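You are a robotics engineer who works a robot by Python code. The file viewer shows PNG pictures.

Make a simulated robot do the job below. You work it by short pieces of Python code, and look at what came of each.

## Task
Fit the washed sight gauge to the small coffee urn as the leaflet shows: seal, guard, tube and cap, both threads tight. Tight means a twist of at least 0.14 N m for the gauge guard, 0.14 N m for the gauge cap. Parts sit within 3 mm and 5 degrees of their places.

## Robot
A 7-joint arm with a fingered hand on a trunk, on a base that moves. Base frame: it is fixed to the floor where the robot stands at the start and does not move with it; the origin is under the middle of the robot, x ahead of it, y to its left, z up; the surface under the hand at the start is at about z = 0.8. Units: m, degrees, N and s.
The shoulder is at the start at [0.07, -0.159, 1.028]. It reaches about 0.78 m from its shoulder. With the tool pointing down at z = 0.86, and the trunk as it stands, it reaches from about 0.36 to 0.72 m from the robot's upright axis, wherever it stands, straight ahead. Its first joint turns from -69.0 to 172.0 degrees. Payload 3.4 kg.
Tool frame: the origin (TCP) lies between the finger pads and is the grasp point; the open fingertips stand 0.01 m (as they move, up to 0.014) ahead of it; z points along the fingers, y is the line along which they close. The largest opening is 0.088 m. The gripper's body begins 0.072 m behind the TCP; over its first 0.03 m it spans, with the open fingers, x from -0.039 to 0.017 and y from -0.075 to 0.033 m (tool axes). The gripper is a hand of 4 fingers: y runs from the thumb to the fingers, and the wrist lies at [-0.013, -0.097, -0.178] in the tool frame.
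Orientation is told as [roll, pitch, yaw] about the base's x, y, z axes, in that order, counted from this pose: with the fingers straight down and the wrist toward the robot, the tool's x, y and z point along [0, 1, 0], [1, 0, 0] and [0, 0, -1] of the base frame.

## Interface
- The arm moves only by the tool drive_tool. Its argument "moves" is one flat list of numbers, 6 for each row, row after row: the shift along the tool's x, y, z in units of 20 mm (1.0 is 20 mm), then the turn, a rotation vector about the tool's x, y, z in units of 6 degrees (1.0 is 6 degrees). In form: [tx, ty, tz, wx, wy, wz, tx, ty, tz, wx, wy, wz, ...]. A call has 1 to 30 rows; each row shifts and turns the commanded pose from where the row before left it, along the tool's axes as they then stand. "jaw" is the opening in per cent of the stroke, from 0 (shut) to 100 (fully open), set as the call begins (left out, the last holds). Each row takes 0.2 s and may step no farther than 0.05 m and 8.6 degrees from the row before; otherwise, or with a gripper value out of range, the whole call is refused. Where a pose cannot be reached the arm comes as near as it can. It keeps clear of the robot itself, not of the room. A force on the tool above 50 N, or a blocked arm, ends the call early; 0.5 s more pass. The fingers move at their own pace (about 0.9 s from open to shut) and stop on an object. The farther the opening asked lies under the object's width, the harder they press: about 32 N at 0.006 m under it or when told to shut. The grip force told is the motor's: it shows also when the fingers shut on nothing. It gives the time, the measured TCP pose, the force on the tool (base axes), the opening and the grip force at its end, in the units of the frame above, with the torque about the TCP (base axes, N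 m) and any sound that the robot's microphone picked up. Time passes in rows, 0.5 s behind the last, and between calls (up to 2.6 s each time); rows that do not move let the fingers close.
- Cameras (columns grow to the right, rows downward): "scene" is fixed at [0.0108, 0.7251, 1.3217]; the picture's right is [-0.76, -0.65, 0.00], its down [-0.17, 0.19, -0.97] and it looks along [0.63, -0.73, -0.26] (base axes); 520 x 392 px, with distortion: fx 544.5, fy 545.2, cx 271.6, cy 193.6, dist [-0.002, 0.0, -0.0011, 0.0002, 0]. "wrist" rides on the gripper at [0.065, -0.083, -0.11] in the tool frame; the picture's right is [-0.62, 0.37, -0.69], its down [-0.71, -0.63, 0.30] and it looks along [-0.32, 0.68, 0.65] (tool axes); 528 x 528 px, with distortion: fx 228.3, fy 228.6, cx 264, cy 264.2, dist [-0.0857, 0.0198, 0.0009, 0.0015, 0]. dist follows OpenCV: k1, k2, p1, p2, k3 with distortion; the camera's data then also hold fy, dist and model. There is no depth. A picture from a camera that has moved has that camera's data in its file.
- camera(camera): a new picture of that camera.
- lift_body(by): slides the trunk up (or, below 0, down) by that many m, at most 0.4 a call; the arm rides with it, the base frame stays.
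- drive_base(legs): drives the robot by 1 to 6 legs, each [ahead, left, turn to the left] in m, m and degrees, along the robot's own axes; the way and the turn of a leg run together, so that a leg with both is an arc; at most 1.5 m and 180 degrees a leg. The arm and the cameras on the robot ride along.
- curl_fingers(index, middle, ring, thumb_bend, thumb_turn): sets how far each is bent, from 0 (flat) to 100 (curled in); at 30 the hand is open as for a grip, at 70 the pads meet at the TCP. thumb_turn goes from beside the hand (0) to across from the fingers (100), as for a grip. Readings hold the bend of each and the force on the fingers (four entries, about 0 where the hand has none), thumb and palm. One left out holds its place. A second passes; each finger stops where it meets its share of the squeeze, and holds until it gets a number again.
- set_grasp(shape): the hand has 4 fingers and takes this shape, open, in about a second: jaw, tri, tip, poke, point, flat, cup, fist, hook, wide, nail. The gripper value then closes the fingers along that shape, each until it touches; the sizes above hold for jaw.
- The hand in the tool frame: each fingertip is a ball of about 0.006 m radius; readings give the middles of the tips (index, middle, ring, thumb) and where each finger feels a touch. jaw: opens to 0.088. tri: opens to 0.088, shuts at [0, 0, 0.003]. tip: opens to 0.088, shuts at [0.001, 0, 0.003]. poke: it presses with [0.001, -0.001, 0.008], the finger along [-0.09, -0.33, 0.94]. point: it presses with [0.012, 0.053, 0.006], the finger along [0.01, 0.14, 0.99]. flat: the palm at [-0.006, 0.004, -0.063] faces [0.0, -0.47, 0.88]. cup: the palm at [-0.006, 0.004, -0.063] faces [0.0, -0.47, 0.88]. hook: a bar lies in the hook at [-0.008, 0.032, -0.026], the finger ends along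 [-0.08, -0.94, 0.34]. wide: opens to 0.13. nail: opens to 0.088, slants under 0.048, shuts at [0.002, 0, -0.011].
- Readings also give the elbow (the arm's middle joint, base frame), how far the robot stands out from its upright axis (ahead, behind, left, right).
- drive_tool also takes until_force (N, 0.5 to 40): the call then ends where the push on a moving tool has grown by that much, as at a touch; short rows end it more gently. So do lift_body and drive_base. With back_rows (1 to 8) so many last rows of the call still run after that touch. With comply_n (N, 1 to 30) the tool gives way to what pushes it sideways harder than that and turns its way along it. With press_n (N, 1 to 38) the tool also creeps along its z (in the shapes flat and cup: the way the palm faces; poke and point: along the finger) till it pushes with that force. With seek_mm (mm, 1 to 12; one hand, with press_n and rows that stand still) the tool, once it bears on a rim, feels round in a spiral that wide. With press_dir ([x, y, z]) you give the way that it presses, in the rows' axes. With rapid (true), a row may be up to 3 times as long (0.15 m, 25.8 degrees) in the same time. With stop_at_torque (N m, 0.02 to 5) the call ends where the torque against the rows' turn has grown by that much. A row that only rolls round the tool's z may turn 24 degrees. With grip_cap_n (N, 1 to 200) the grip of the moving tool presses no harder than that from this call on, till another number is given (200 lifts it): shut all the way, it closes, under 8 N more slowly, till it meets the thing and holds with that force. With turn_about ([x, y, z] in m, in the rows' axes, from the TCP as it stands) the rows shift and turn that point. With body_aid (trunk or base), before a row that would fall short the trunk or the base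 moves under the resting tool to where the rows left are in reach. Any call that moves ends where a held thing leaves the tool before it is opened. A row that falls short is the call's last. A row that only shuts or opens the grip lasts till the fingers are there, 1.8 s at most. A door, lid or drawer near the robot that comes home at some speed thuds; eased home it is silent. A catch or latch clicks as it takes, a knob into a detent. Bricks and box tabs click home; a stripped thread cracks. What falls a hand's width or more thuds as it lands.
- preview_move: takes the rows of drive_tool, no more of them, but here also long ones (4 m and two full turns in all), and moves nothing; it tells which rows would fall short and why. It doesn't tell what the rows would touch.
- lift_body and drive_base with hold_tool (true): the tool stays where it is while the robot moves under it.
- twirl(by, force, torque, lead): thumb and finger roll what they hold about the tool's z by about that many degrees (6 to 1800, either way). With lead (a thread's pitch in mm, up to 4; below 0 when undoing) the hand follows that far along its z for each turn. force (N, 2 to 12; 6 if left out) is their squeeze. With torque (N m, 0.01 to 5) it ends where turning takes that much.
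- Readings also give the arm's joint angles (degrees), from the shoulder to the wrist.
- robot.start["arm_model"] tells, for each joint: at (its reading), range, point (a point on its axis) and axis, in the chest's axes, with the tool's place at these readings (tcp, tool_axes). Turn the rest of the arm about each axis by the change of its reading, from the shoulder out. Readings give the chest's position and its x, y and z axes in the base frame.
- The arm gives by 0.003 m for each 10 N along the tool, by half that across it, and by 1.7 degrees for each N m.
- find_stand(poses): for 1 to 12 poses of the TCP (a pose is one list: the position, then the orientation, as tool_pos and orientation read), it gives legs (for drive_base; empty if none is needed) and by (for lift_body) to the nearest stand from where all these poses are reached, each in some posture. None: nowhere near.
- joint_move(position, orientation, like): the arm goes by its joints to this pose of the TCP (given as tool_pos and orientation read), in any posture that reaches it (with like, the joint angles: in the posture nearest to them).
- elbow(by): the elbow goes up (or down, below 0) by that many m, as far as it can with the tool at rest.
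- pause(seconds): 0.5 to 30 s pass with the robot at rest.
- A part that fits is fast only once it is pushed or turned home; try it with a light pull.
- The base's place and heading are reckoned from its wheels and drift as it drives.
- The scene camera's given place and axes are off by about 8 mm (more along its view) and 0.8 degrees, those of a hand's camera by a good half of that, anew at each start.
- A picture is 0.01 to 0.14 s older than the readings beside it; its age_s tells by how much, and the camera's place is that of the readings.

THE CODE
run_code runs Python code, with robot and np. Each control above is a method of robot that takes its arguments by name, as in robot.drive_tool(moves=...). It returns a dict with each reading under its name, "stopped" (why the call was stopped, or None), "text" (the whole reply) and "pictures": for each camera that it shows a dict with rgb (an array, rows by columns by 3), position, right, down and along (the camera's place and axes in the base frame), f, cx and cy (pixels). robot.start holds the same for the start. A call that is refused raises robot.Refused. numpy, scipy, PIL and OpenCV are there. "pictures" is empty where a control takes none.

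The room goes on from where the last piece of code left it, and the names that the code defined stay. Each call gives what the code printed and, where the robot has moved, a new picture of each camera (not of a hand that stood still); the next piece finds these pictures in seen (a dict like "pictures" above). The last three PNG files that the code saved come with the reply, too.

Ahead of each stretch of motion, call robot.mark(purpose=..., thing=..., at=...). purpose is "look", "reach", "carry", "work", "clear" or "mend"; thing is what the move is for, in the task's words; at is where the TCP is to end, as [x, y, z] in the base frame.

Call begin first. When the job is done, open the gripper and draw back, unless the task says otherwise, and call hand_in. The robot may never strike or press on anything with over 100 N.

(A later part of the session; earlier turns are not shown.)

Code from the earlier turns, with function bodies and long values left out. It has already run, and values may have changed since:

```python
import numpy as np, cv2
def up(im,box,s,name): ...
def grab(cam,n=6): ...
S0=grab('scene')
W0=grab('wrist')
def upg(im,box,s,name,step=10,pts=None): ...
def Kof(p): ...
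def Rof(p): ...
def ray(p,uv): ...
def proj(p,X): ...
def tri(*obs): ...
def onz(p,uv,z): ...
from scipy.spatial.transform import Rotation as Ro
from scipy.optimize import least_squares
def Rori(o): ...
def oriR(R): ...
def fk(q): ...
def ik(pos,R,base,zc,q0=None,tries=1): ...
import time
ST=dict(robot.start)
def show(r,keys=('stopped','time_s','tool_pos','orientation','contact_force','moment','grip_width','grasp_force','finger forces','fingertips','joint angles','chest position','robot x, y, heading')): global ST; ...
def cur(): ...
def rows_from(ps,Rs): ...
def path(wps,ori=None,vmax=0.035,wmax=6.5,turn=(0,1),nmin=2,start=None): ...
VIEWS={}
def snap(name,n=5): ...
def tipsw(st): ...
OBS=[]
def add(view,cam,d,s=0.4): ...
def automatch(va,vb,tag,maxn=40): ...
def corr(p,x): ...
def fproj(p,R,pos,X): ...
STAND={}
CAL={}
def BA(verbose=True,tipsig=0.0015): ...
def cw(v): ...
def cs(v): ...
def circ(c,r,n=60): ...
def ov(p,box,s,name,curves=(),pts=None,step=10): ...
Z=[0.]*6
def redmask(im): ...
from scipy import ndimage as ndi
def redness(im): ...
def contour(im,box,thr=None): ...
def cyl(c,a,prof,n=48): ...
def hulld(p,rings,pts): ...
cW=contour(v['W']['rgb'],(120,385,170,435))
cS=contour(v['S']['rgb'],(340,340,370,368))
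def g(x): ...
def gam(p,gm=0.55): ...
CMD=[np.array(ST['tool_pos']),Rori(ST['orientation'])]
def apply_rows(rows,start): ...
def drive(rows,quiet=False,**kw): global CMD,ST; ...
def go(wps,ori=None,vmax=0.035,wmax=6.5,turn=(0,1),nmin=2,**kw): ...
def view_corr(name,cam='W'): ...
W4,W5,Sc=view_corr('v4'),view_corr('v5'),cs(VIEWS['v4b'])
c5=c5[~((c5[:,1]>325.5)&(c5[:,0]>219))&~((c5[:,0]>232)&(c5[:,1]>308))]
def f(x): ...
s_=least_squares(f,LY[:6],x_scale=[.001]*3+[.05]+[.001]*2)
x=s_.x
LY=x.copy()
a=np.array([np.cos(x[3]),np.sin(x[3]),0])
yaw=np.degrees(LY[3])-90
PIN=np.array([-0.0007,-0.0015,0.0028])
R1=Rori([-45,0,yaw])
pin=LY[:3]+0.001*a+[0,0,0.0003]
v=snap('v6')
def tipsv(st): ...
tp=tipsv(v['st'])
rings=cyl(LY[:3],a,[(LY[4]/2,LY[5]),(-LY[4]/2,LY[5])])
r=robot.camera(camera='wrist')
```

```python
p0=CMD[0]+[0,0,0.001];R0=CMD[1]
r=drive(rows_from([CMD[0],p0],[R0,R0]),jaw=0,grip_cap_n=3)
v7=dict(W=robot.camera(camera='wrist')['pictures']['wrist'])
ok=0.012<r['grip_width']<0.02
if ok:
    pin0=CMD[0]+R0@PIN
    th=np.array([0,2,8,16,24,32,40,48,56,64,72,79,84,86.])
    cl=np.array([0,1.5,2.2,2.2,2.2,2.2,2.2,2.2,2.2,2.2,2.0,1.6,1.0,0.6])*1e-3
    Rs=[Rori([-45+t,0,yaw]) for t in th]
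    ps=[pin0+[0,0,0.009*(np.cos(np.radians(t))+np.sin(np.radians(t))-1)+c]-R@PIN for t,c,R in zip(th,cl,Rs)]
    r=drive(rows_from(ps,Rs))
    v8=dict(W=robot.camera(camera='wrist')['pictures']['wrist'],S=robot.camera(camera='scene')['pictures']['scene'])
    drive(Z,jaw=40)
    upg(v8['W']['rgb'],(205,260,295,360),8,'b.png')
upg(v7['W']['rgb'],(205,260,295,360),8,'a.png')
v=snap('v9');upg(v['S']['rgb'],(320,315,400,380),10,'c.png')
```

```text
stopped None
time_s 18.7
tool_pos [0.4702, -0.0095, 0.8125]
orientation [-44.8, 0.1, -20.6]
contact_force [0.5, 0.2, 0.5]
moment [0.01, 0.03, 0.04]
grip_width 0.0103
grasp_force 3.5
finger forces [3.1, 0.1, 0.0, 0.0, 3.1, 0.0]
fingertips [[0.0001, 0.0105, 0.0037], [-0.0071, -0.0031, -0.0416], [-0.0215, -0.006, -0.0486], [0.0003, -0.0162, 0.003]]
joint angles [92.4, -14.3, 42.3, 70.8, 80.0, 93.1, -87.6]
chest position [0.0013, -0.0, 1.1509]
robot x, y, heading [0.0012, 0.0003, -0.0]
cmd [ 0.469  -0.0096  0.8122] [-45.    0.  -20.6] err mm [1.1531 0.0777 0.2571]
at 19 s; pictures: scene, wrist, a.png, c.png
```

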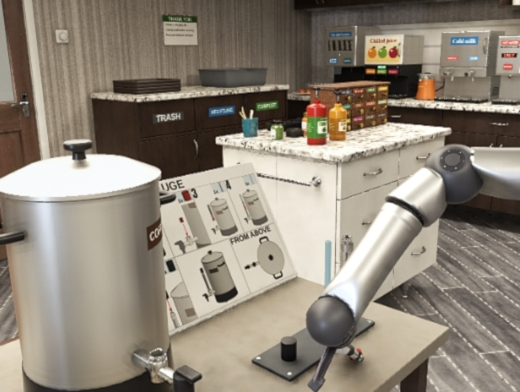

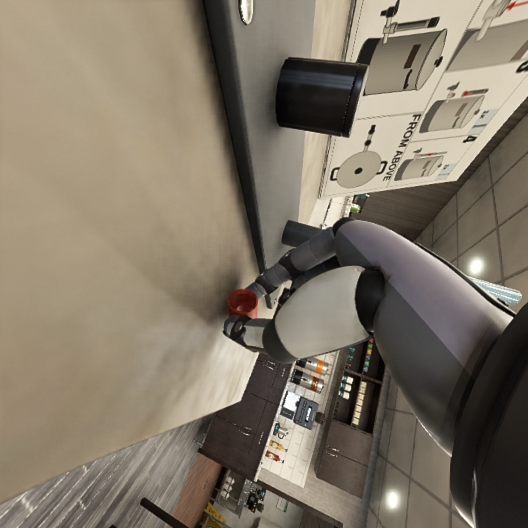

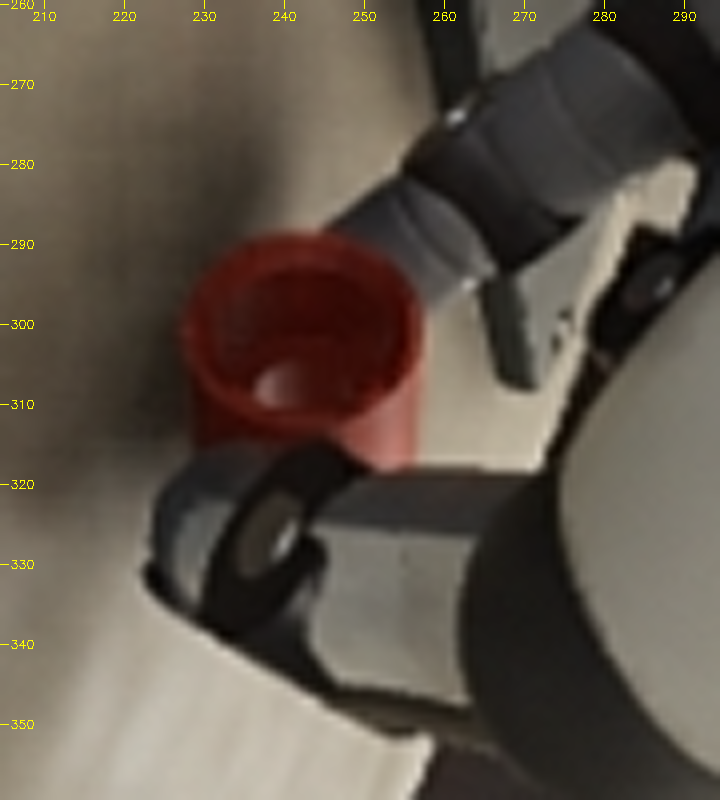

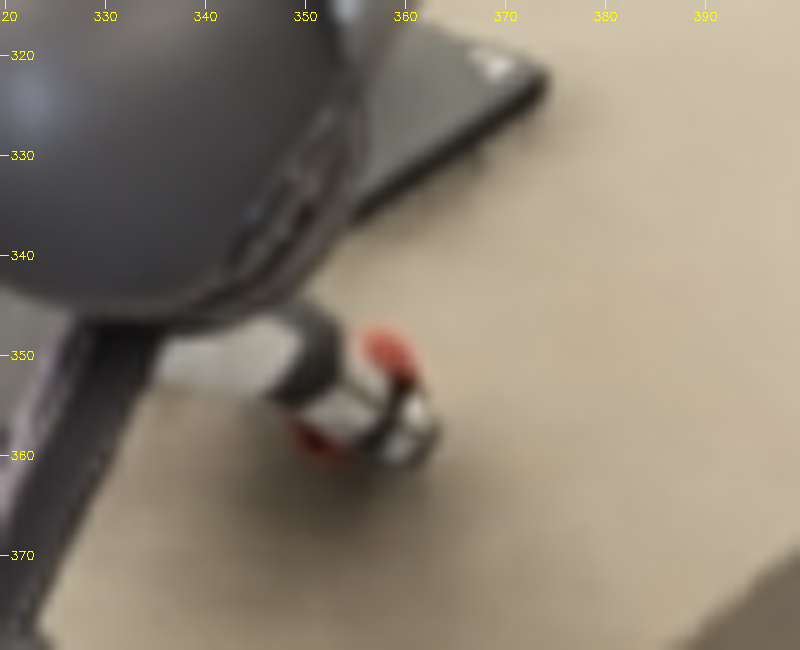

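```python
def redc(im,box=(215,280,270,325)):
    c=contour(im,box);return c.min(0).round(1),c.max(0).round(1)
print(redc(v7['W']['rgb']),redc(VIEWS['v9']['W']['rgb']))
now=robot.camera(camera='wrist')['pictures']['wrist'];print(redc(now['rgb']))
d=np.abs(np.array(redc(now['rgb']))-np.array(redc(v7['W']['rgb'])))[0].max()
if d<2.0:
    PIN=np.array([-0.0003,-0.003,0.0033]);R0=CMD[1]
    pin0=CMD[0]+R0@PIN
    th=np.array([0,2,8,16,24,32,40,48,56,64,72,79,84,86.])
    cl=np.array([0,1.5,2.2,2.2,2.2,2.2,2.2,2.2,2.2,2.2,2.0,1.6,1.0,0.6])*1e-3
    Rs=[Rori([-45+t,0,yaw]) for t in th]
    ps=[pin0+[0,0,0.009*(np.cos(np.radians(t))+np.sin(np.radians(t))-1)+c]-R@PIN for t,c,R in zip(th,cl,Rs)]
    r=drive(rows_from(ps,Rs))
    v8=dict(W=robot.camera(camera='wrist')['pictures']['wrist'],S=robot.camera(camera='scene')['pictures']['scene'])
    drive(Z,jaw=40)
    upg(v8['W']['rgb'],(205,260,295,360),8,'b.png')
v=snap('v9');upg(v['S']['rgb'],(320,315,400,380),10,'c.png')
upg(v['W']['rgb'],(205,260,295,360),8,'a.png')
```

```text
(array([226.4, 288.1]), array([257.2, 318.6])) (array([226.6, 288.1]), array([257.2, 318.6]))
(array([226.3, 288.1]), array([257.2, 318.4]))
stopped None
time_s 22.6
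tool_pos [0.4671, -0.0139, 0.8131]
orientation [40.9, 0.0, -20.6]
contact_force [-0.2, 0.8, -0.4]
moment [0.01, 0.04, 0.0]
grip_width 0.0101
grasp_force 2.5
finger forces [3.0, 0.0, 0.1, 0.0, 3.0, 0.1]
fingertips [[0.0001, 0.0105, 0.0037], [-0.0071, -0.0015, -0.044], [-0.0207, -0.0047, -0.0508], [0.0005, -0.0153, 0.0028]]
joint angles [89.6, 39.0, 45.6, 118.4, -3.8, 52.7, -11.6]
chest position [0.0004, -0.0006, 1.152]
robot x, y, heading [0.0012, 0.0003, -0.0]
cmd [ 0.4675 -0.0138  0.814 ] [ 41.    0.  -20.6] err mm [-0.3691 -0.1249 -0.9149]
stopped None
time_s 24.0
tool_pos [0.4676, -0.0138, 0.8136]
orientation [40.9, 0.0, -20.6]
contact_force [0.2, 0.4, 1.0]
moment [0.01, 0.02, -0.01]
grip_width 0.0328
grasp_force 0.1
finger forces [0.0, 0.0, 0.0, 0.0, 0.1, 0.0]
fingertips [[0.0005, 0.0243, 0.004], [-0.0064, -0.0035, -0.04], [-0.0216, -0.0063, -0.0468], [-0.0003, -0.0239, 0.0026]]
joint angles [89.7, 38.9, 45.6, 118.4, -3.7, 52.6, -11.7]
chest position [0.0004, -0.0006, 1.152]
robot x, y, heading [0.0012, 0.0003, -0.0]
cmd [ 0.4675 -0.0138  0.814 ] [ 41.    0.  -20.6] err mm [ 0.1309 -0.0249 -0.4149]
at 24 s; pictures: scene, wrist, b.png, c.png, a.png
```

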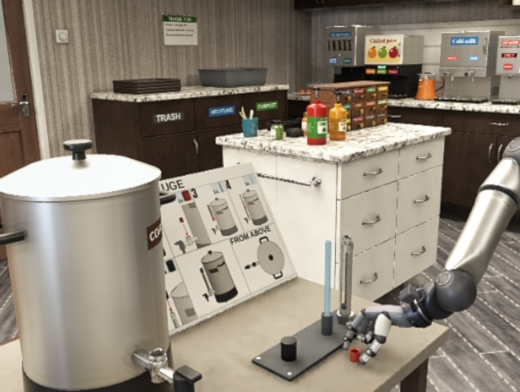

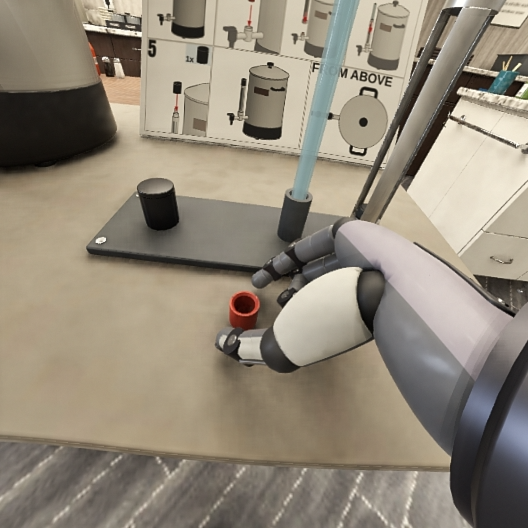

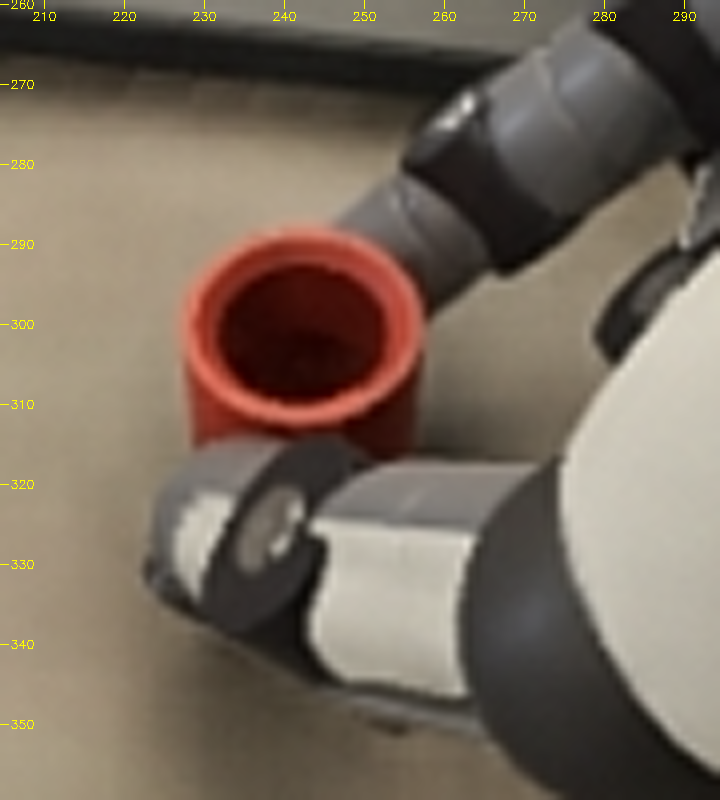

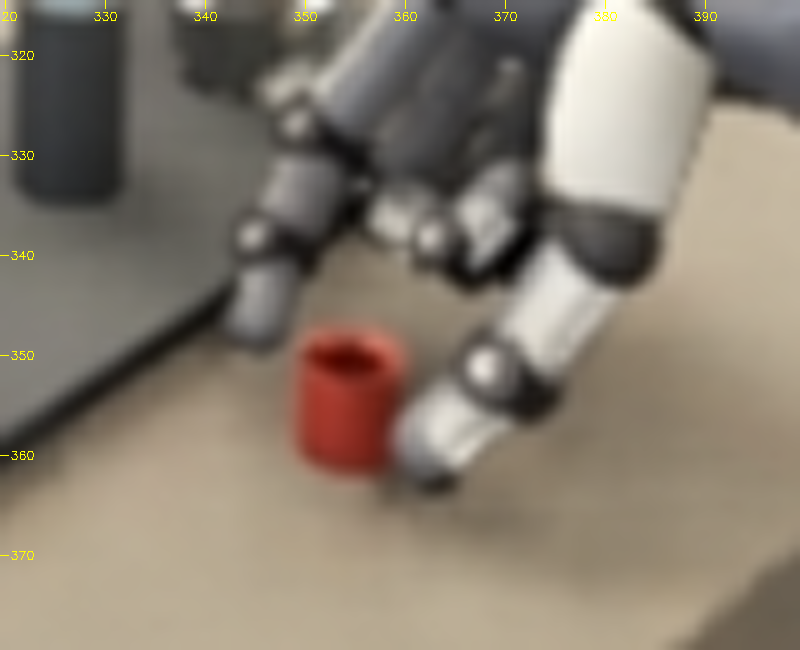

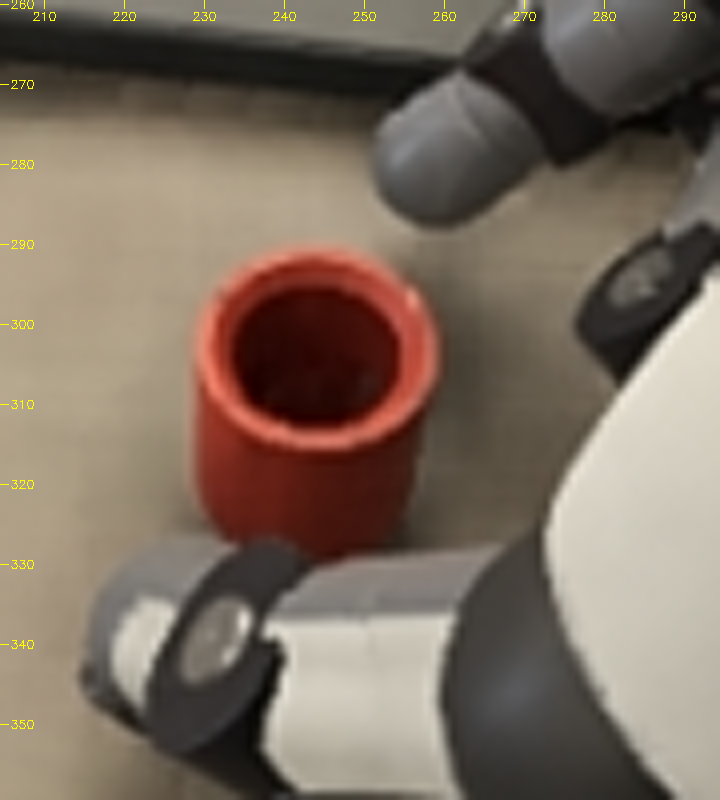

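```python
VIEWS['v9']['cmd']=[CMD[0].copy(),CMD[1].copy()]
_snap=snap
def snap(name,n=5):
    v=_snap(name,n);v['cmd']=[CMD[0].copy(),CMD[1].copy()];return v
robot.mark(purpose='mend',thing='seal',at=[0.466,-0.012,0.85])
go([[0.4665,-0.0125,0.852]],[0,0,yaw],wmax=8)
v=snap('v10')
show(robot.set_grasp(shape='tri'))
show(robot.lift_body(by=0.05,hold_tool=True))
v=snap('v11')
show(robot.drive_base(legs=[[0.09,0.31,0]],hold_tool=True))
CMD=list(cur())
v=snap('v12');STAND['v12']=1
```

```text
stopped None
time_s 26.2
tool_pos [0.4661, -0.0123, 0.8524]
orientation [0.0, 0.0, -20.4]
contact_force [0.4, -0.2, 0.8]
moment [0.0, 0.01, 0.0]
grip_width 0.0328
grasp_force 0.0
finger forces [0.0, 0.0, 0.0, 0.0, 0.0, 0.1]
fingertips [[0.0005, 0.0243, 0.004], [-0.0064, -0.0035, -0.04], [-0.0216, -0.0063, -0.0468], [-0.0003, -0.0239, 0.0026]]
joint angles [109.2, 13.8, 46.0, 112.1, 57.3, 66.9, -49.2]
chest position [0.0016, -0.0004, 1.1537]
robot x, y, heading [0.0012, 0.0003, -0.0]
cmd [ 0.4665 -0.0125  0.852 ] [ -0.    0.  -20.6] err mm [-0.4  0.2  0.4]
stopped None
time_s 27.1
tool_pos [0.4661, -0.0123, 0.8524]
orientation [0.0, 0.0, -20.4]
contact_force [-0.6, 0.3, 0.4]
moment [-0.04, 0.0, 0.01]
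grip_width 0.0808
grasp_force 0.0
finger forces [0.1, 0.0, 0.0, 0.0, 0.0, 0.1]
fingertips [[0.0064, 0.0493, 0.0026], [-0.0071, 0.0465, 0.0039], [-0.0216, -0.0063, -0.0468], [0.0, -0.0504, 0.0009]]
joint angles [109.2, 13.8, 46.0, 112.1, 57.3, 66.9, -49.2]
chest position [0.0017, -0.0004, 1.1537]
robot x, y, heading [0.0012, 0.0003, -0.0]
stopped None
time_s 28.6
tool_pos [0.4663, -0.0109, 0.8523]
orientation [0.0, 0.0, -20.4]
contact_force [-0.5, -0.1, -0.5]
moment [-0.02, 0.01, 0.01]
grip_width 0.0811
grasp_force 0.1
finger forces [0.0, 0.1, 0.0, 0.1, 0.0, 0.0]
fingertips [[0.007, 0.049, 0.0024], [-0.0084, 0.0492, 0.0035], [-0.0216, -0.0063, -0.0468], [0.0, -0.0504, 0.0009]]
joint angles [102.3, 11.0, 43.2, 107.2, 51.8, 65.4, -45.6]
chest position [0.0011, -0.0008, 1.1994]
robot x, y, heading [0.0012, 0.0003, -0.0]
stopped None
time_s 37.0
tool_pos [0.4663, -0.0087, 0.8526]
orientation [0.0, 0.0, -20.7]
contact_force [-0.2, 0.1, 0.5]
moment [0.02, -0.03, 0.01]
grip_width 0.0811
grasp_force 0.1
finger forces [0.1, 0.0, 0.0, 0.0, 0.1, 0.1]
fingertips [[0.007, 0.049, 0.0024], [-0.0084, 0.0492, 0.0035], [-0.0216, -0.0063, -0.0468], [0.0, -0.0504, 0.0009]]
joint angles [138.9, 60.0, -12.8, 127.2, 7.5, 41.3, -50.2]
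chest position [0.0913, 0.3127, 1.2029]
robot x, y, heading [0.0939, 0.3158, -0.2]
at 38 s; pictures: scene, wrist
```

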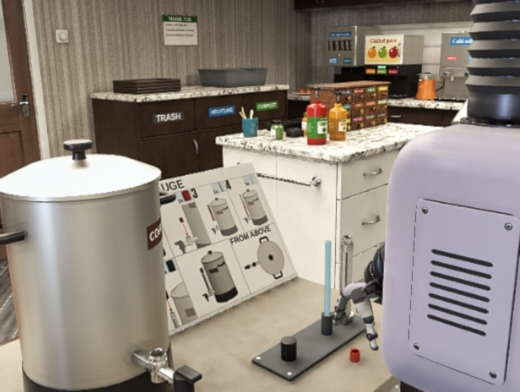

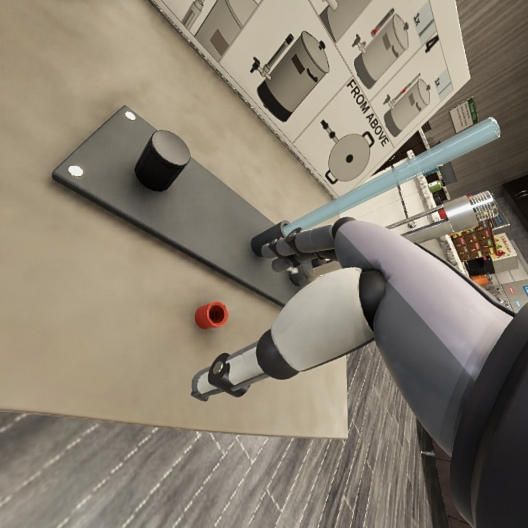

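```python
def blob(im,uv,r=9,bright=True):
    u,v_=int(round(uv[0])),int(round(uv[1]));g=im[v_-r:v_+r+1,u-r:u+r+1].astype(float).mean(2)
    if not bright:g=255-g
    t=(g.max()+np.median(np.r_[g[0],g[-1],g[:,0],g[:,-1]]))/2
    G=cv2.resize(g,None,fx=6,fy=6,interpolation=cv2.INTER_CUBIC);lab,n=ndi.label(G>t)
    k=np.argmax(ndi.sum(G>t,lab,range(1,n+1)))+1;c=np.argwhere(ndi.binary_fill_holes(lab==k)).mean(0)[::-1]
    return (c+0.5)/6-0.5+[u-r,v_-r]
X=CAL['X']
for n in ('v9','v10','v11','v12'):
    W=cw(VIEWS[n])
    for k in ('screwA','screwB','dot'):
        p_=proj(W,X[k])[0]
        if n=='v9' and k=='screwA': continue
        b=blob(W['rgb'],p_,12 if k!='dot' else 8,k!='dot');print(n,k,p_.round(1),b.round(1));add(n,'W',{k:b},0.5)
W=cw(VIEWS['v12'])
ov(W,(420,100,528,250),7,'a.png',pts=np.array([X['tubetop'],X['guardtop']]))
ov(W,(120,110,320,340),4,'b.png',pts=np.array([X['captop']]))
ov(cw(VIEWS['v10']),(420,100,528,250),7,'c.png',pts=np.array([X['tubetop'],X['guardtop']]))
```

```text
v9 screwB [ 99.7 241.6] [100.4 239.8]
v9 dot [361.3 121.9] [362.9 121.7]
v10 screwA [130.1 114.4] [129.1 114.5]
v10 screwB [ 75.2 169.5] [ 73.7 169.3]
v10 dot [349.3 157.8] [349.1 158.4]
v11 screwA [131.1 115.6] [129.8 114.5]
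v11 screwB [ 76.4 171.2] [ 74.5 169.5]
v11 dot [349.8 158.4] [349.6 158.4]
v12 screwA [131.5 118.7] [129.9 115.5]
v12 screwB [ 77.9 175. ] [ 75.4 170.7]
v12 dot [349.4 158.8] [349.  158.2]
at 38 s; pictures: a.png, b.png, c.png
```

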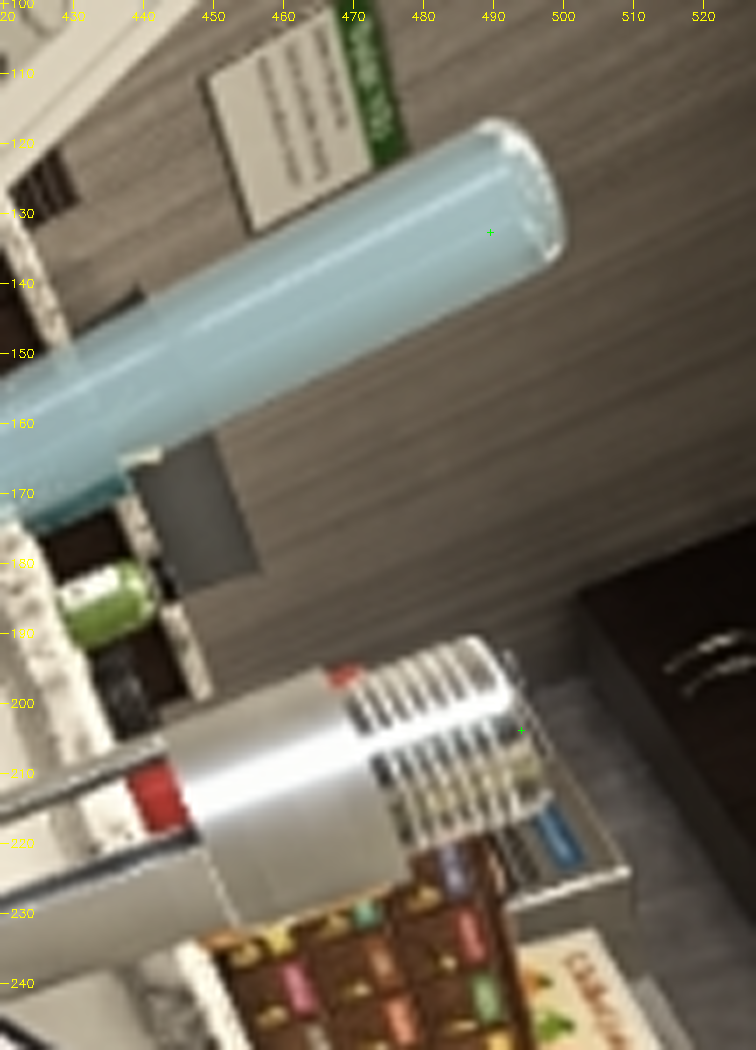

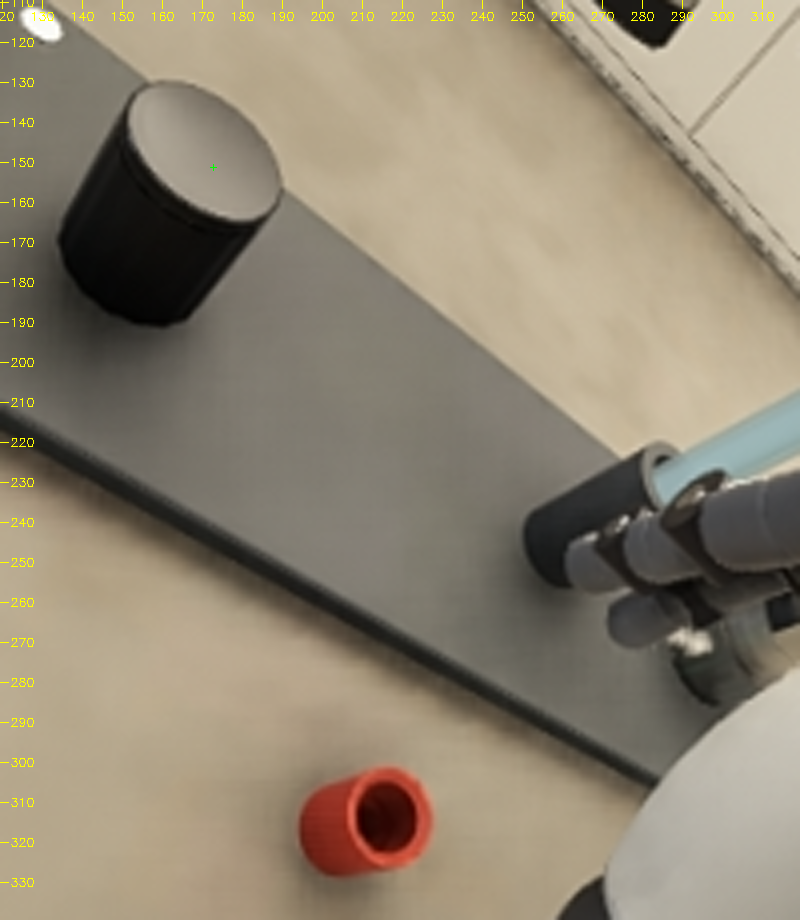

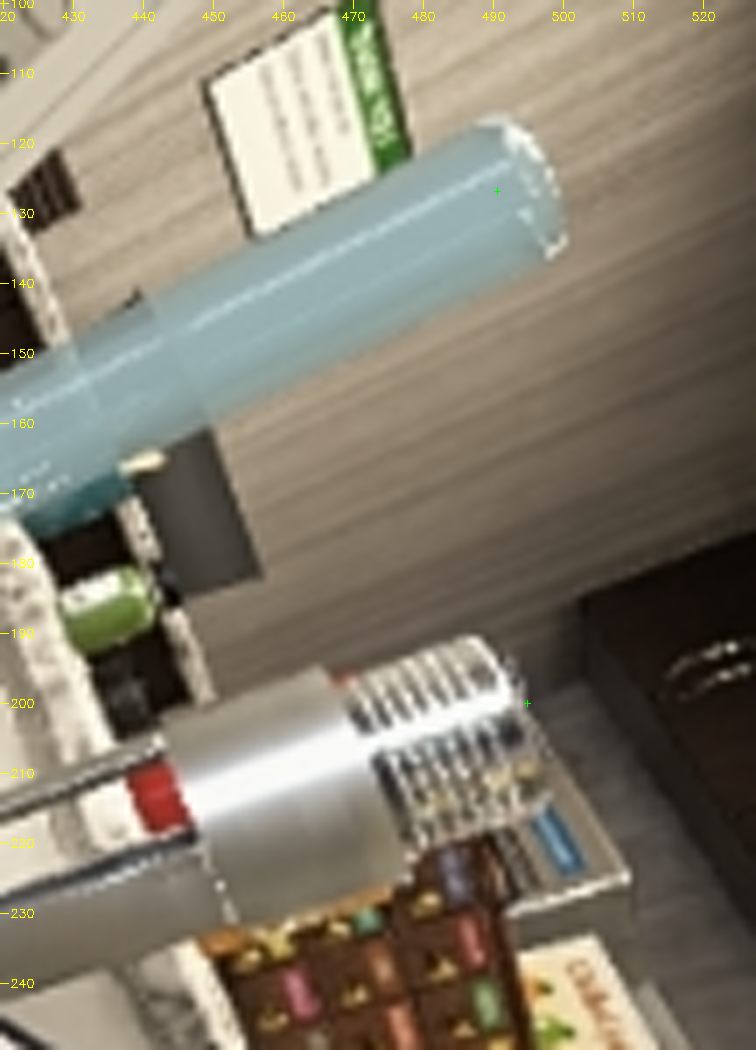

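```python
add('v12','W',dict(tubetop=(494.3,126.6),guardtop=(493.3,202.3),captop=(171,146.8),seal2=(217,313.8)),0.7)
add('v10','W',dict(tubetop=(494.6,126.4),guardtop=(493.3,202.3)),0.7)
add('v9','W',dict(seal2=(244.2,302.7)),0.5);add('v9','S',dict(seal2=(354.5,350.1)),0.5)
OLD={'v0','v1','v2','v3','v4','v4b','v5','v6','v9','v10','v11'}
RN=Ro.from_matrix([Rori(v['st']['orientation']).T@Rof(v['W']).T for v in VIEWS.values()]).mean().as_matrix() # cam axes in tool
PN=np.mean([Rori(v['st']['orientation']).T@(v['W']['position']-np.array(v['st']['tool_pos'])) for v in VIEWS.values()],0);PN=(PN+np.array([.065,-.083,-.11]))/2
print(PN)
def toolpose(v):
    R1=Rori(v['st']['orientation']);R2=Rof(v['W']).T@RN.T;R=Ro.from_matrix([R1,R2]).mean().as_matrix()
    ps=[np.array(v['st']['tool_pos']),v['W']['position']-R@PN]
    return np.mean(ps,0),R
C0=np.array([0.5,0.0,0.85])
def BA2(verbose=True):
    names=sorted({o[2] for o in OBS if o[2][0]!='#'})
    names=[n for n in names if len({(o[0] if o[1]=='W' else '',o[1]) for o in OBS if o[2]==n})>=2]
    idx={n:i for i,n in enumerate(names)}
    X0=np.array([CAL['X'][n] if n in CAL['X'] else tri(*[(corr(VIEWS[o[0]][o[1]],CAL[o[1]]),o[3]) for o in OBS if o[2]==n])[0] for n in names])
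    vs=sorted({o[0] for o in OBS});groups={}
    for o in OBS:
        if o[2][0]=='#' or o[2] in idx: groups.setdefault((o[0],o[1]),[]).append(o)
    TP={v:toolpose(VIEWS[v]) for v in vs};n0=24+6*len(vs);RS=Rof(S0)
    def pose(x,v):
        xv=x[24+6*vs.index(v):][:6];p,R=TP[v];p=p+xv[:3];R=Ro.from_rotvec(xv[3:]).as_matrix()@R
        if v in OLD: Rs=Ro.from_rotvec(x[21:24]).as_matrix();p=Rs@(p-C0)+C0+x[18:21];R=Rs@R
        return p,R
    def f(x,det=False):
        X=x[n0:].reshape(-1,3);res=[];lab=[];PV={v:pose(x,v) for v in vs}
        pm=PN+RN@x[:3];Rm=Ro.from_rotvec(x[3:6]).as_matrix()@RN.T
        ps_=S0['position']+RS.T@x[6:9];Rs_=Ro.from_rotvec(x[9:12]).as_matrix()@RS
        for (v,c),os_ in groups.items():
            p,R=PV[v];ft=np.array(VIEWS[v]['st']['fingertips'])
            Ps=np.array([p+R@(ft[int(o[2][1])]+(x[15:18] if o[2][1]=='3' else x[12:15])) if o[2][0]=='#' else X[idx[o[2]]] for o in os_])
            e=(fproj(W0,Rm@R.T,p+R@pm,Ps) if c=='W' else fproj(S0,Rs_,ps_,Ps))-np.array([o[3] for o in os_])
            res.append((e/np.array([np.hypot(o[4],0.8) if (o[2][0]=='#' and c=='W') else o[4] for o in os_])[:,None]).ravel())
            if det: lab+=[(v,c,o[2],ee.round(1)) for o,ee in zip(os_,e)]
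        if det: return lab
        sig=np.r_[[.004]*3,[.005]*3,.006,.006,.009,[.009]*3,[.001]*6,[.01,.01,.0005,.001,.001,.01],([.00055]*3+[.0012]*3)*len(vs)]
        return np.r_[np.concatenate(res),x[:n0]/sig]
    s=least_squares(f,np.r_[CAL['W'],CAL['S'],np.zeros(n0-12),X0.ravel()],loss='soft_l1',f_scale=1.5,x_scale=0.003,max_nfev=15)
    x=s.x;sd=np.sqrt(np.diag(np.linalg.pinv(s.jac.T@s.jac)))
    CAL.update(W=x[:6],S=x[6:12],tip=x[12:18],X={n:x[n0+3*i:n0+3*i+3] for n,i in idx.items()},pose={v:pose(x,v) for v in vs},stand=x[18:24])
    if verbose:
        print('W',x[:3]*1e3,np.degrees(x[3:6]),'sd',sd[:3]*1e3,np.degrees(sd[3:6]));print('S',x[6:9]*1e3,np.degrees(x[9:12]));print('tip',x[12:18]*1e3,'cost',s.cost,'stand',x[18:21]*1e3,np.degrees(x[21:24]))
        for n,i in idx.items():
            if n[0]!='_': print(n,CAL['X'][n],(sd[n0+3*i:n0+3*i+3]*1e3).round(1))
        print([l for l in f(x,True) if np.abs(l[3]).max()>1.0])
def wcam(v,pose=None):
    p,R=toolpose(v) if pose is None else pose
    q=dict(v['W']);q['position']=p+R@(PN+RN@CAL['W'][:3]);q['right'],q['down'],q['along']=Ro.from_rotvec(CAL['W'][3:]).as_matrix()@RN.T@R.T;return q
def wv(n): return wcam(VIEWS[n],CAL['pose'].get(n))
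def wtool(v): return wcam(v,(np.zeros(3),np.eye(3)))
OBS[:]=[o for o in OBS if not(o[2][0]=='_' and int(o[2][2:])>=20)]
t0=time.time();BA2();print(time.time()-t0)
p,R=CAL['pose']['v12'];print(p,CMD[0],'seal in tool',R.T@(CAL['X']['seal2']-p))
```

```text
[ 0.0648 -0.0829 -0.1102]
W [3.9212 1.4911 8.5477] [0.4919 0.065  0.1152] sd [0.6339 0.6735 0.8037] [0.108  0.0989 0.1285]
S [-1.7901 -3.5713 -1.22  ] [-0.1912  0.3213 -0.5766]
tip [-0.0381 -0.0919 -0.0725 -0.3894 -0.1958  0.3912] cost 18.22726719222226 stand [0.4307 2.0935 0.1494] [-0.0102  0.0051 -0.1216]
cA [0.5985 0.1165 0.8068] [1.9 1.1 2.1]
cB [0.51   0.1184 0.8062] [1.3 1.  1.9]
cC [ 0.5053 -0.1422  0.8043] [2.3 4.2 4.1]
captop [0.5508 0.0711 0.8424] [1.1 0.9 0.8]
dot [ 0.8014 -0.1693  0.8602] [2.2 1.7 1.1]
guardtop [ 0.547  -0.0994  0.9856] [1.4 1.5 0.8]
knob [0.7293 0.3267 1.2038] [2.6 1.6 1.5]
screwA [0.5899 0.1078 0.8093] [1.1 0.9 0.8]
screwB [0.5181 0.1096 0.8091] [1.  0.9 0.8]
screwC [ 0.5116 -0.1317  0.8087] [1.4 1.9 1.9]
seal2 [ 0.4661 -0.0087  0.8179] [1.1 1.  1.1]
sealtop [0.5335 0.0269 0.8258] [1.2 1.  1.3]
socket [0.5684 0.3313 0.9286] [1.6 1.2 1.5]
tubetop [ 0.5493 -0.0412  0.9926] [1.2 1.1 0.8]
[('v0', 'W', '#3', array([1.1, 2.2])), ('v5', 'W', '#0', array([-0.6,  1.1]))]
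5.001163005828857
[ 0.4667 -0.009   0.8528] [ 0.4663 -0.0087  0.8526] seal in tool [ 0.     -0.0006  0.0349]
at 38 s; pictures: none, as the robot has not moved
```

```python
robot.mark(purpose='reach',thing='seal',at=[0.4665,-0.0085,0.8165])
R=CMD[1];s2=CAL['X']['seal2']
d=(s2+[0,0,-0.0045]-R@np.array([-0.0005,-0.001,0.003]))-CAL['pose']['v12'][0]
go([CMD[0]+d],None,vmax=0.008,jaw=40)
v=snap('v13')
drive(Z,jaw=0,grip_cap_n=4)
v2_=snap('v14')
upg(v['W']['rgb'],(205,260,295,360),8,'a.png');upg(v2_['W']['rgb'],(205,260,295,360),8,'b.png');upg(v2_['S']['rgb'],(325,315,390,375),12,'c.png')
```

```text
stopped None
time_s 40.6
tool_pos [0.4673, -0.0086, 0.8167]
orientation [0.0, 0.0, -20.7]
contact_force [-0.9, 0.3, 0.7]
moment [-0.05, -0.02, -0.04]
grip_width 0.0359
grasp_force 0.0
finger forces [0.0, 0.0, 0.0, 0.1, 0.1, 0.1]
fingertips [[0.007, 0.0249, 0.0026], [-0.0063, 0.0232, 0.0027], [-0.0213, -0.0059, -0.0458], [0.0002, -0.0244, 0.0018]]
joint angles [124.6, 63.4, -2.4, 122.0, 3.7, 43.2, -49.4]
chest position [0.091, 0.3139, 1.2026]
robot x, y, heading [0.0938, 0.3157, -0.2]
cmd [ 0.4668 -0.0083  0.8162] [  0.    0.  -20.7] err mm [ 0.4582 -0.2602  0.4917]
stopped None
time_s 42.3
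tool_pos [0.4674, -0.0085, 0.8165]
orientation [0.0, 0.0, -20.7]
contact_force [0.1, -0.2, 1.0]
moment [0.0, 0.01, 0.02]
grip_width 0.0114
grasp_force 3.4
finger forces [1.3, 1.7, 0.0, 0.0, 3.0, 0.0]
fingertips [[0.0074, 0.0083, 0.0031], [-0.0068, 0.0107, 0.0039], [-0.0211, -0.0056, -0.0483], [-0.0004, -0.0146, 0.0015]]
joint angles [124.5, 63.3, -2.3, 122.0, 3.7, 43.2, -49.3]
chest position [0.0911, 0.3139, 1.2026]
robot x, y, heading [0.0938, 0.3157, -0.2]
cmd [ 0.4668 -0.0083  0.8162] [  0.    0.  -20.7] err mm [ 0.5582 -0.1602  0.2917]
at 42 s; pictures: scene, wrist, a.png, b.png, c.png
```

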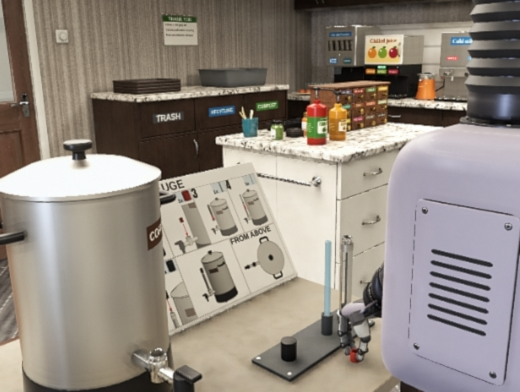

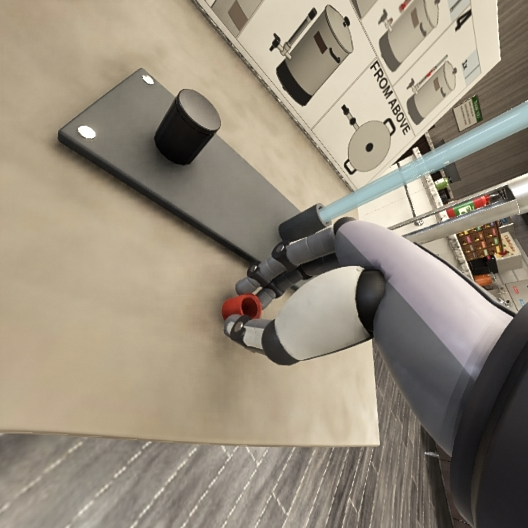

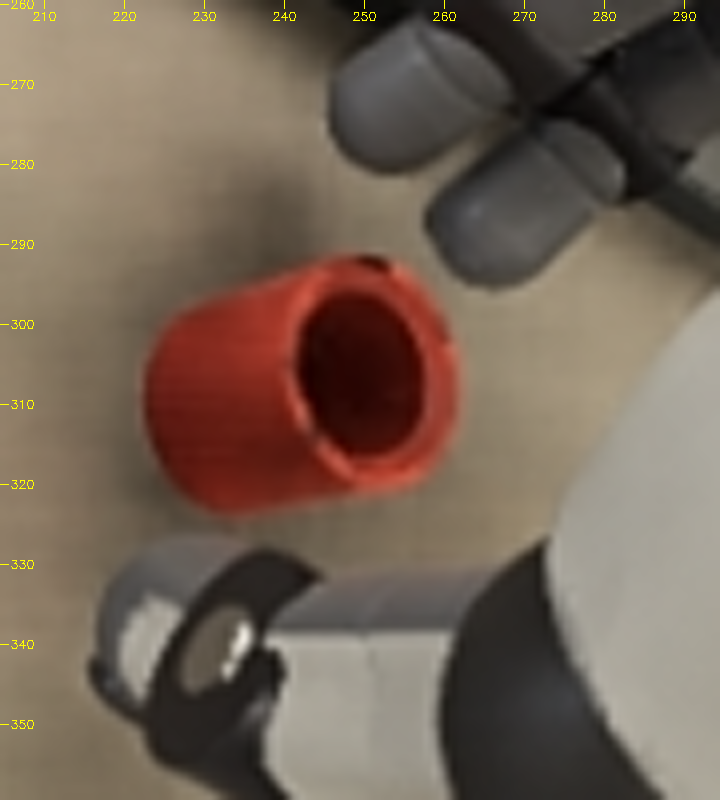

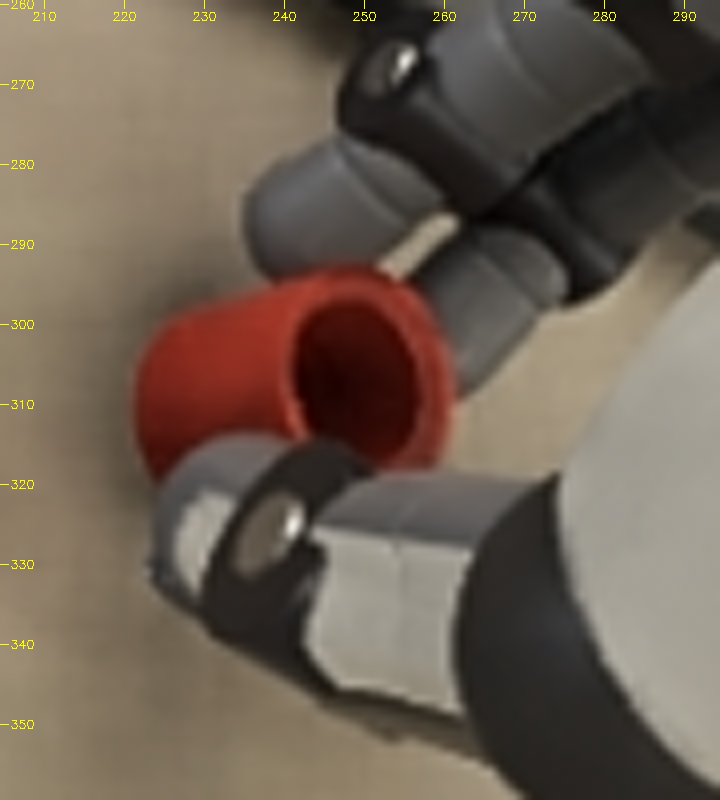

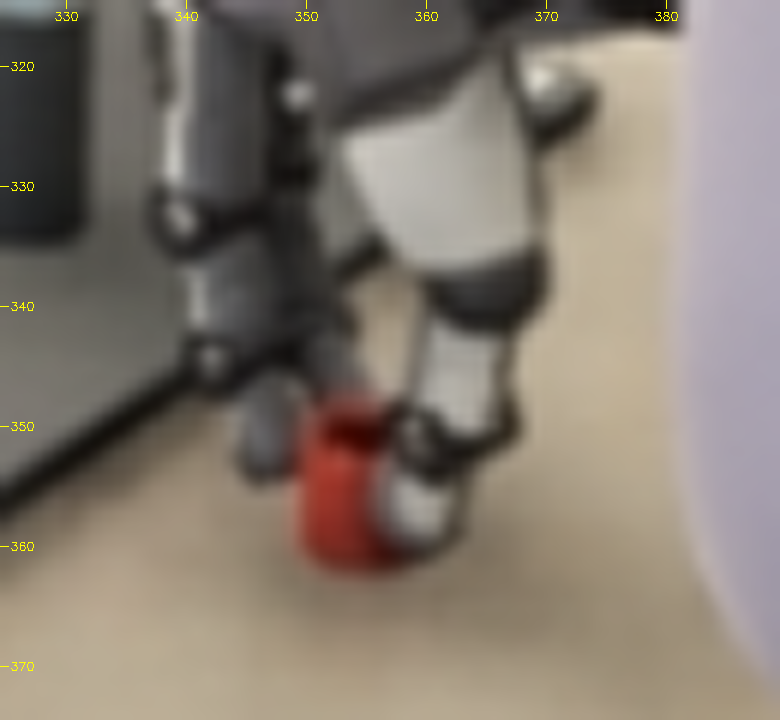

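```python
robot.mark(purpose='carry',thing='seal',at=[0.568,0.331,0.94])
go([CMD[0]+[0,0.002,0.024]],None,vmax=0.007)
v=snap('v15')
print(redc(VIEWS['v14']['W']['rgb']),redc(v['W']['rgb']))
upg(v['W']['rgb'],(205,260,295,360),8,'a.png');upg(v['S']['rgb'],(325,305,390,375),12,'c.png')
SK=CAL['X']['socket']
rows=path([[0.47,0.06,0.88],[0.50,0.20,1.02],[SK[0]-0.003,SK[1]-0.01,0.995],[SK[0],SK[1],0.975]],[0,0,-55],vmax=0.025,start=CMD,turn=(0.1,0.85))
print(len(rows)//6,robot.preview_move(moves=rows)['text'])
print(np.array([apply_rows(rows[:6*i],CMD)[0] for i in range(1,len(rows)//6+1)]))
```

```text
stopped None
time_s 44.1
tool_pos [0.4672, -0.0064, 0.8393]
orientation [0.0, 0.0, -20.7]
contact_force [0.7, -0.3, 0.0]
moment [-0.01, -0.03, 0.04]
grip_width 0.0109
grasp_force 3.1
finger forces [1.7, 2.2, 0.1, 0.0, 3.4, 0.0]
fingertips [[0.0071, 0.0091, 0.0028], [-0.008, 0.0093, 0.0028], [-0.0209, -0.006, -0.0515], [0.0002, -0.0146, 0.0026]]
joint angles [134.5, 61.7, -9.2, 125.8, 7.0, 42.5, -51.0]
chest position [0.0918, 0.3132, 1.2006]
robot x, y, heading [0.0938, 0.3157, -0.2]
cmd [ 0.4668 -0.0063  0.8402] [  0.    0.  -20.7] err mm [ 0.3582 -0.0602 -0.9083]
(array([221.2, 292.3]), array([261.8, 319.4])) (array([220.9, 292.2]), array([261.3, 318.9]))
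19 every row is in reach
fingertips at the last pose, as now bent (base frame): [[0.58, 0.328, 0.973], [0.569, 0.32, 0.973], [0.549, 0.324, 1.027], [0.561, 0.344, 0.973]]
[[ 0.4671 -0.0016  0.8432]
 [ 0.4681  0.0098  0.8508]
 [ 0.4702  0.0274  0.8634]
 [ 0.4732  0.0468  0.8776]
 [ 0.4768  0.0661  0.8916]
 [ 0.481   0.0856  0.9053]
 [ 0.4858  0.1054  0.9184]
 [ 0.491   0.1254  0.931 ]
 [ 0.4968  0.1457  0.9427]
 [ 0.5031  0.1664  0.9535]
 [ 0.51    0.1874  0.9633]
 [ 0.5174  0.2088  0.9719]
 [ 0.5254  0.2305  0.9789]
 [ 0.5339  0.2525  0.9843]
 [ 0.5431  0.2746  0.9874]
 [ 0.5527  0.2968  0.9877]
 [ 0.5616  0.3163  0.9843]
 [ 0.5669  0.3277  0.979 ]
 [ 0.5684  0.3313  0.975 ]]
at 44 s; pictures: scene, wrist, a.png, c.png
```

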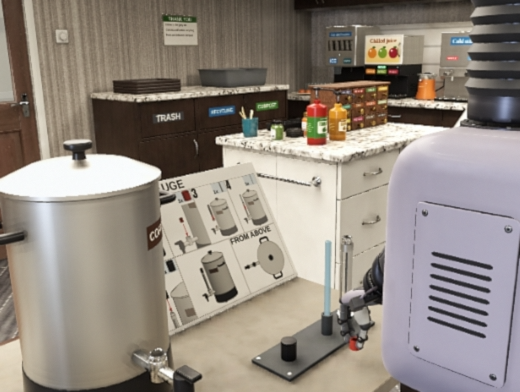

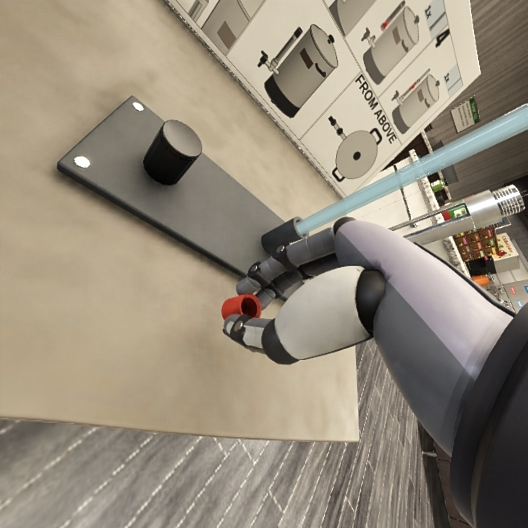

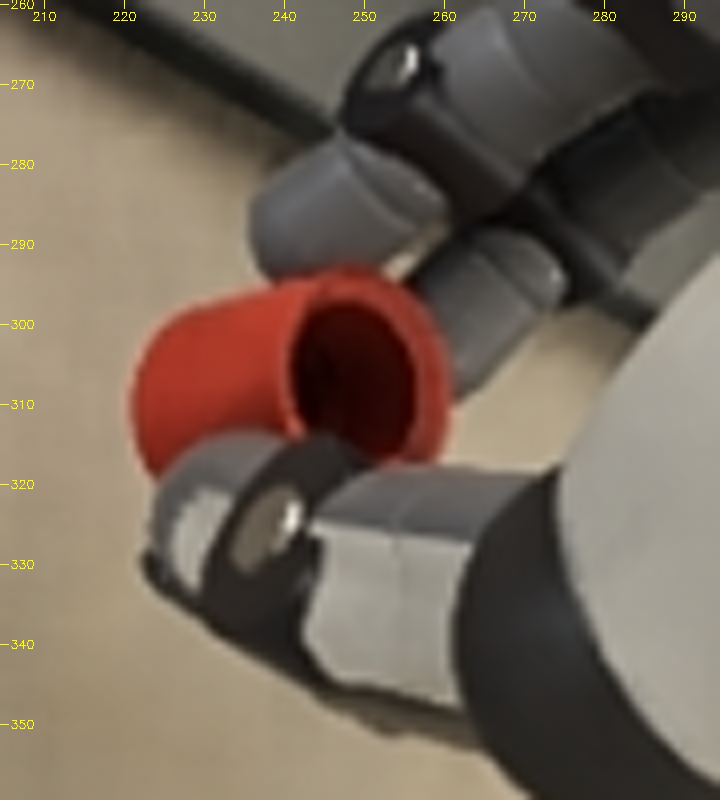

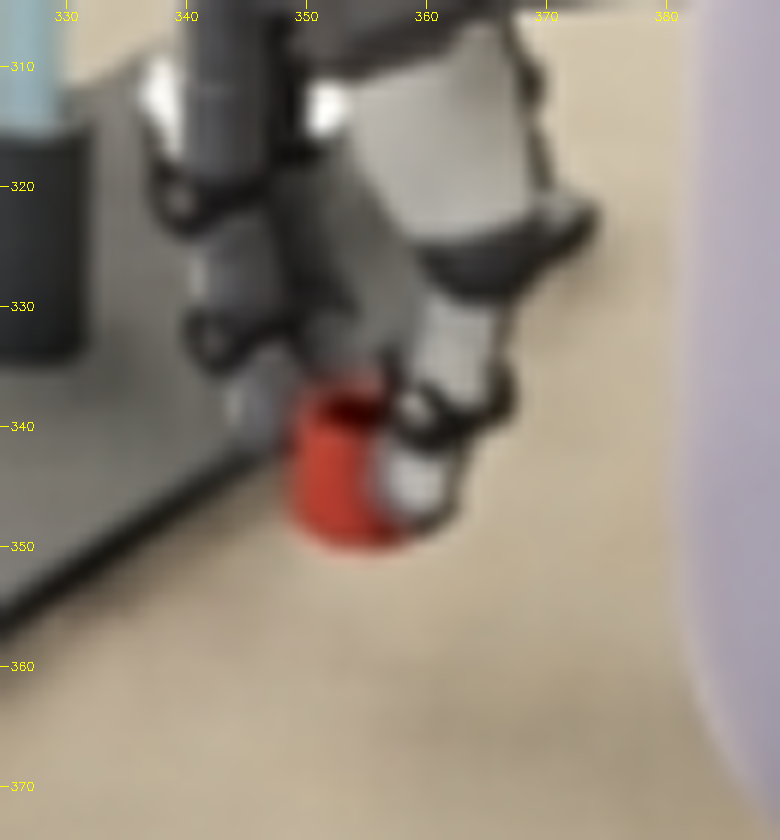

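```python
drive(rows)
v=snap('v16');W=wcam(v);S=cs(v)
print(redc(v['W']['rgb']))
ov(W,(170,265,280,365),9,'a.png',[circ(SK,.012),circ(SK,.0092)])
ov(S,(120,290,210,392),9,'b.png',[circ(SK,.012)])
ov(W,(170,285,240,345),14,'c.png',step=5)
```

```text
stopped None
time_s 48.4
tool_pos [0.5708, 0.3324, 0.9739]
orientation [0.3, -0.1, -55.1]
contact_force [-0.1, 0.5, 0.1]
moment [-0.01, -0.01, -0.02]
grip_width 0.0103
grasp_force 4.4
finger forces [1.9, 2.4, 0.0, 0.1, 4.2, 0.0]
fingertips [[0.0083, 0.0094, 0.002], [-0.0084, 0.0092, 0.0038], [-0.021, -0.0047, -0.0519], [0.0002, -0.0144, 0.0027]]
joint angles [116.5, 1.1, 52.3, 96.1, 91.0, 81.7, -37.8]
chest position [0.0917, 0.3145, 1.2037]
robot x, y, heading [0.0938, 0.3157, -0.2]
cmd [0.5684 0.3313 0.975 ] [  0.   0. -55.] err mm [ 2.4229  1.055  -1.1   ]
(array([220.9, 291.6]), array([261.2, 319.2]))
at 48 s; pictures: scene, wrist, a.png, b.png, c.png
```

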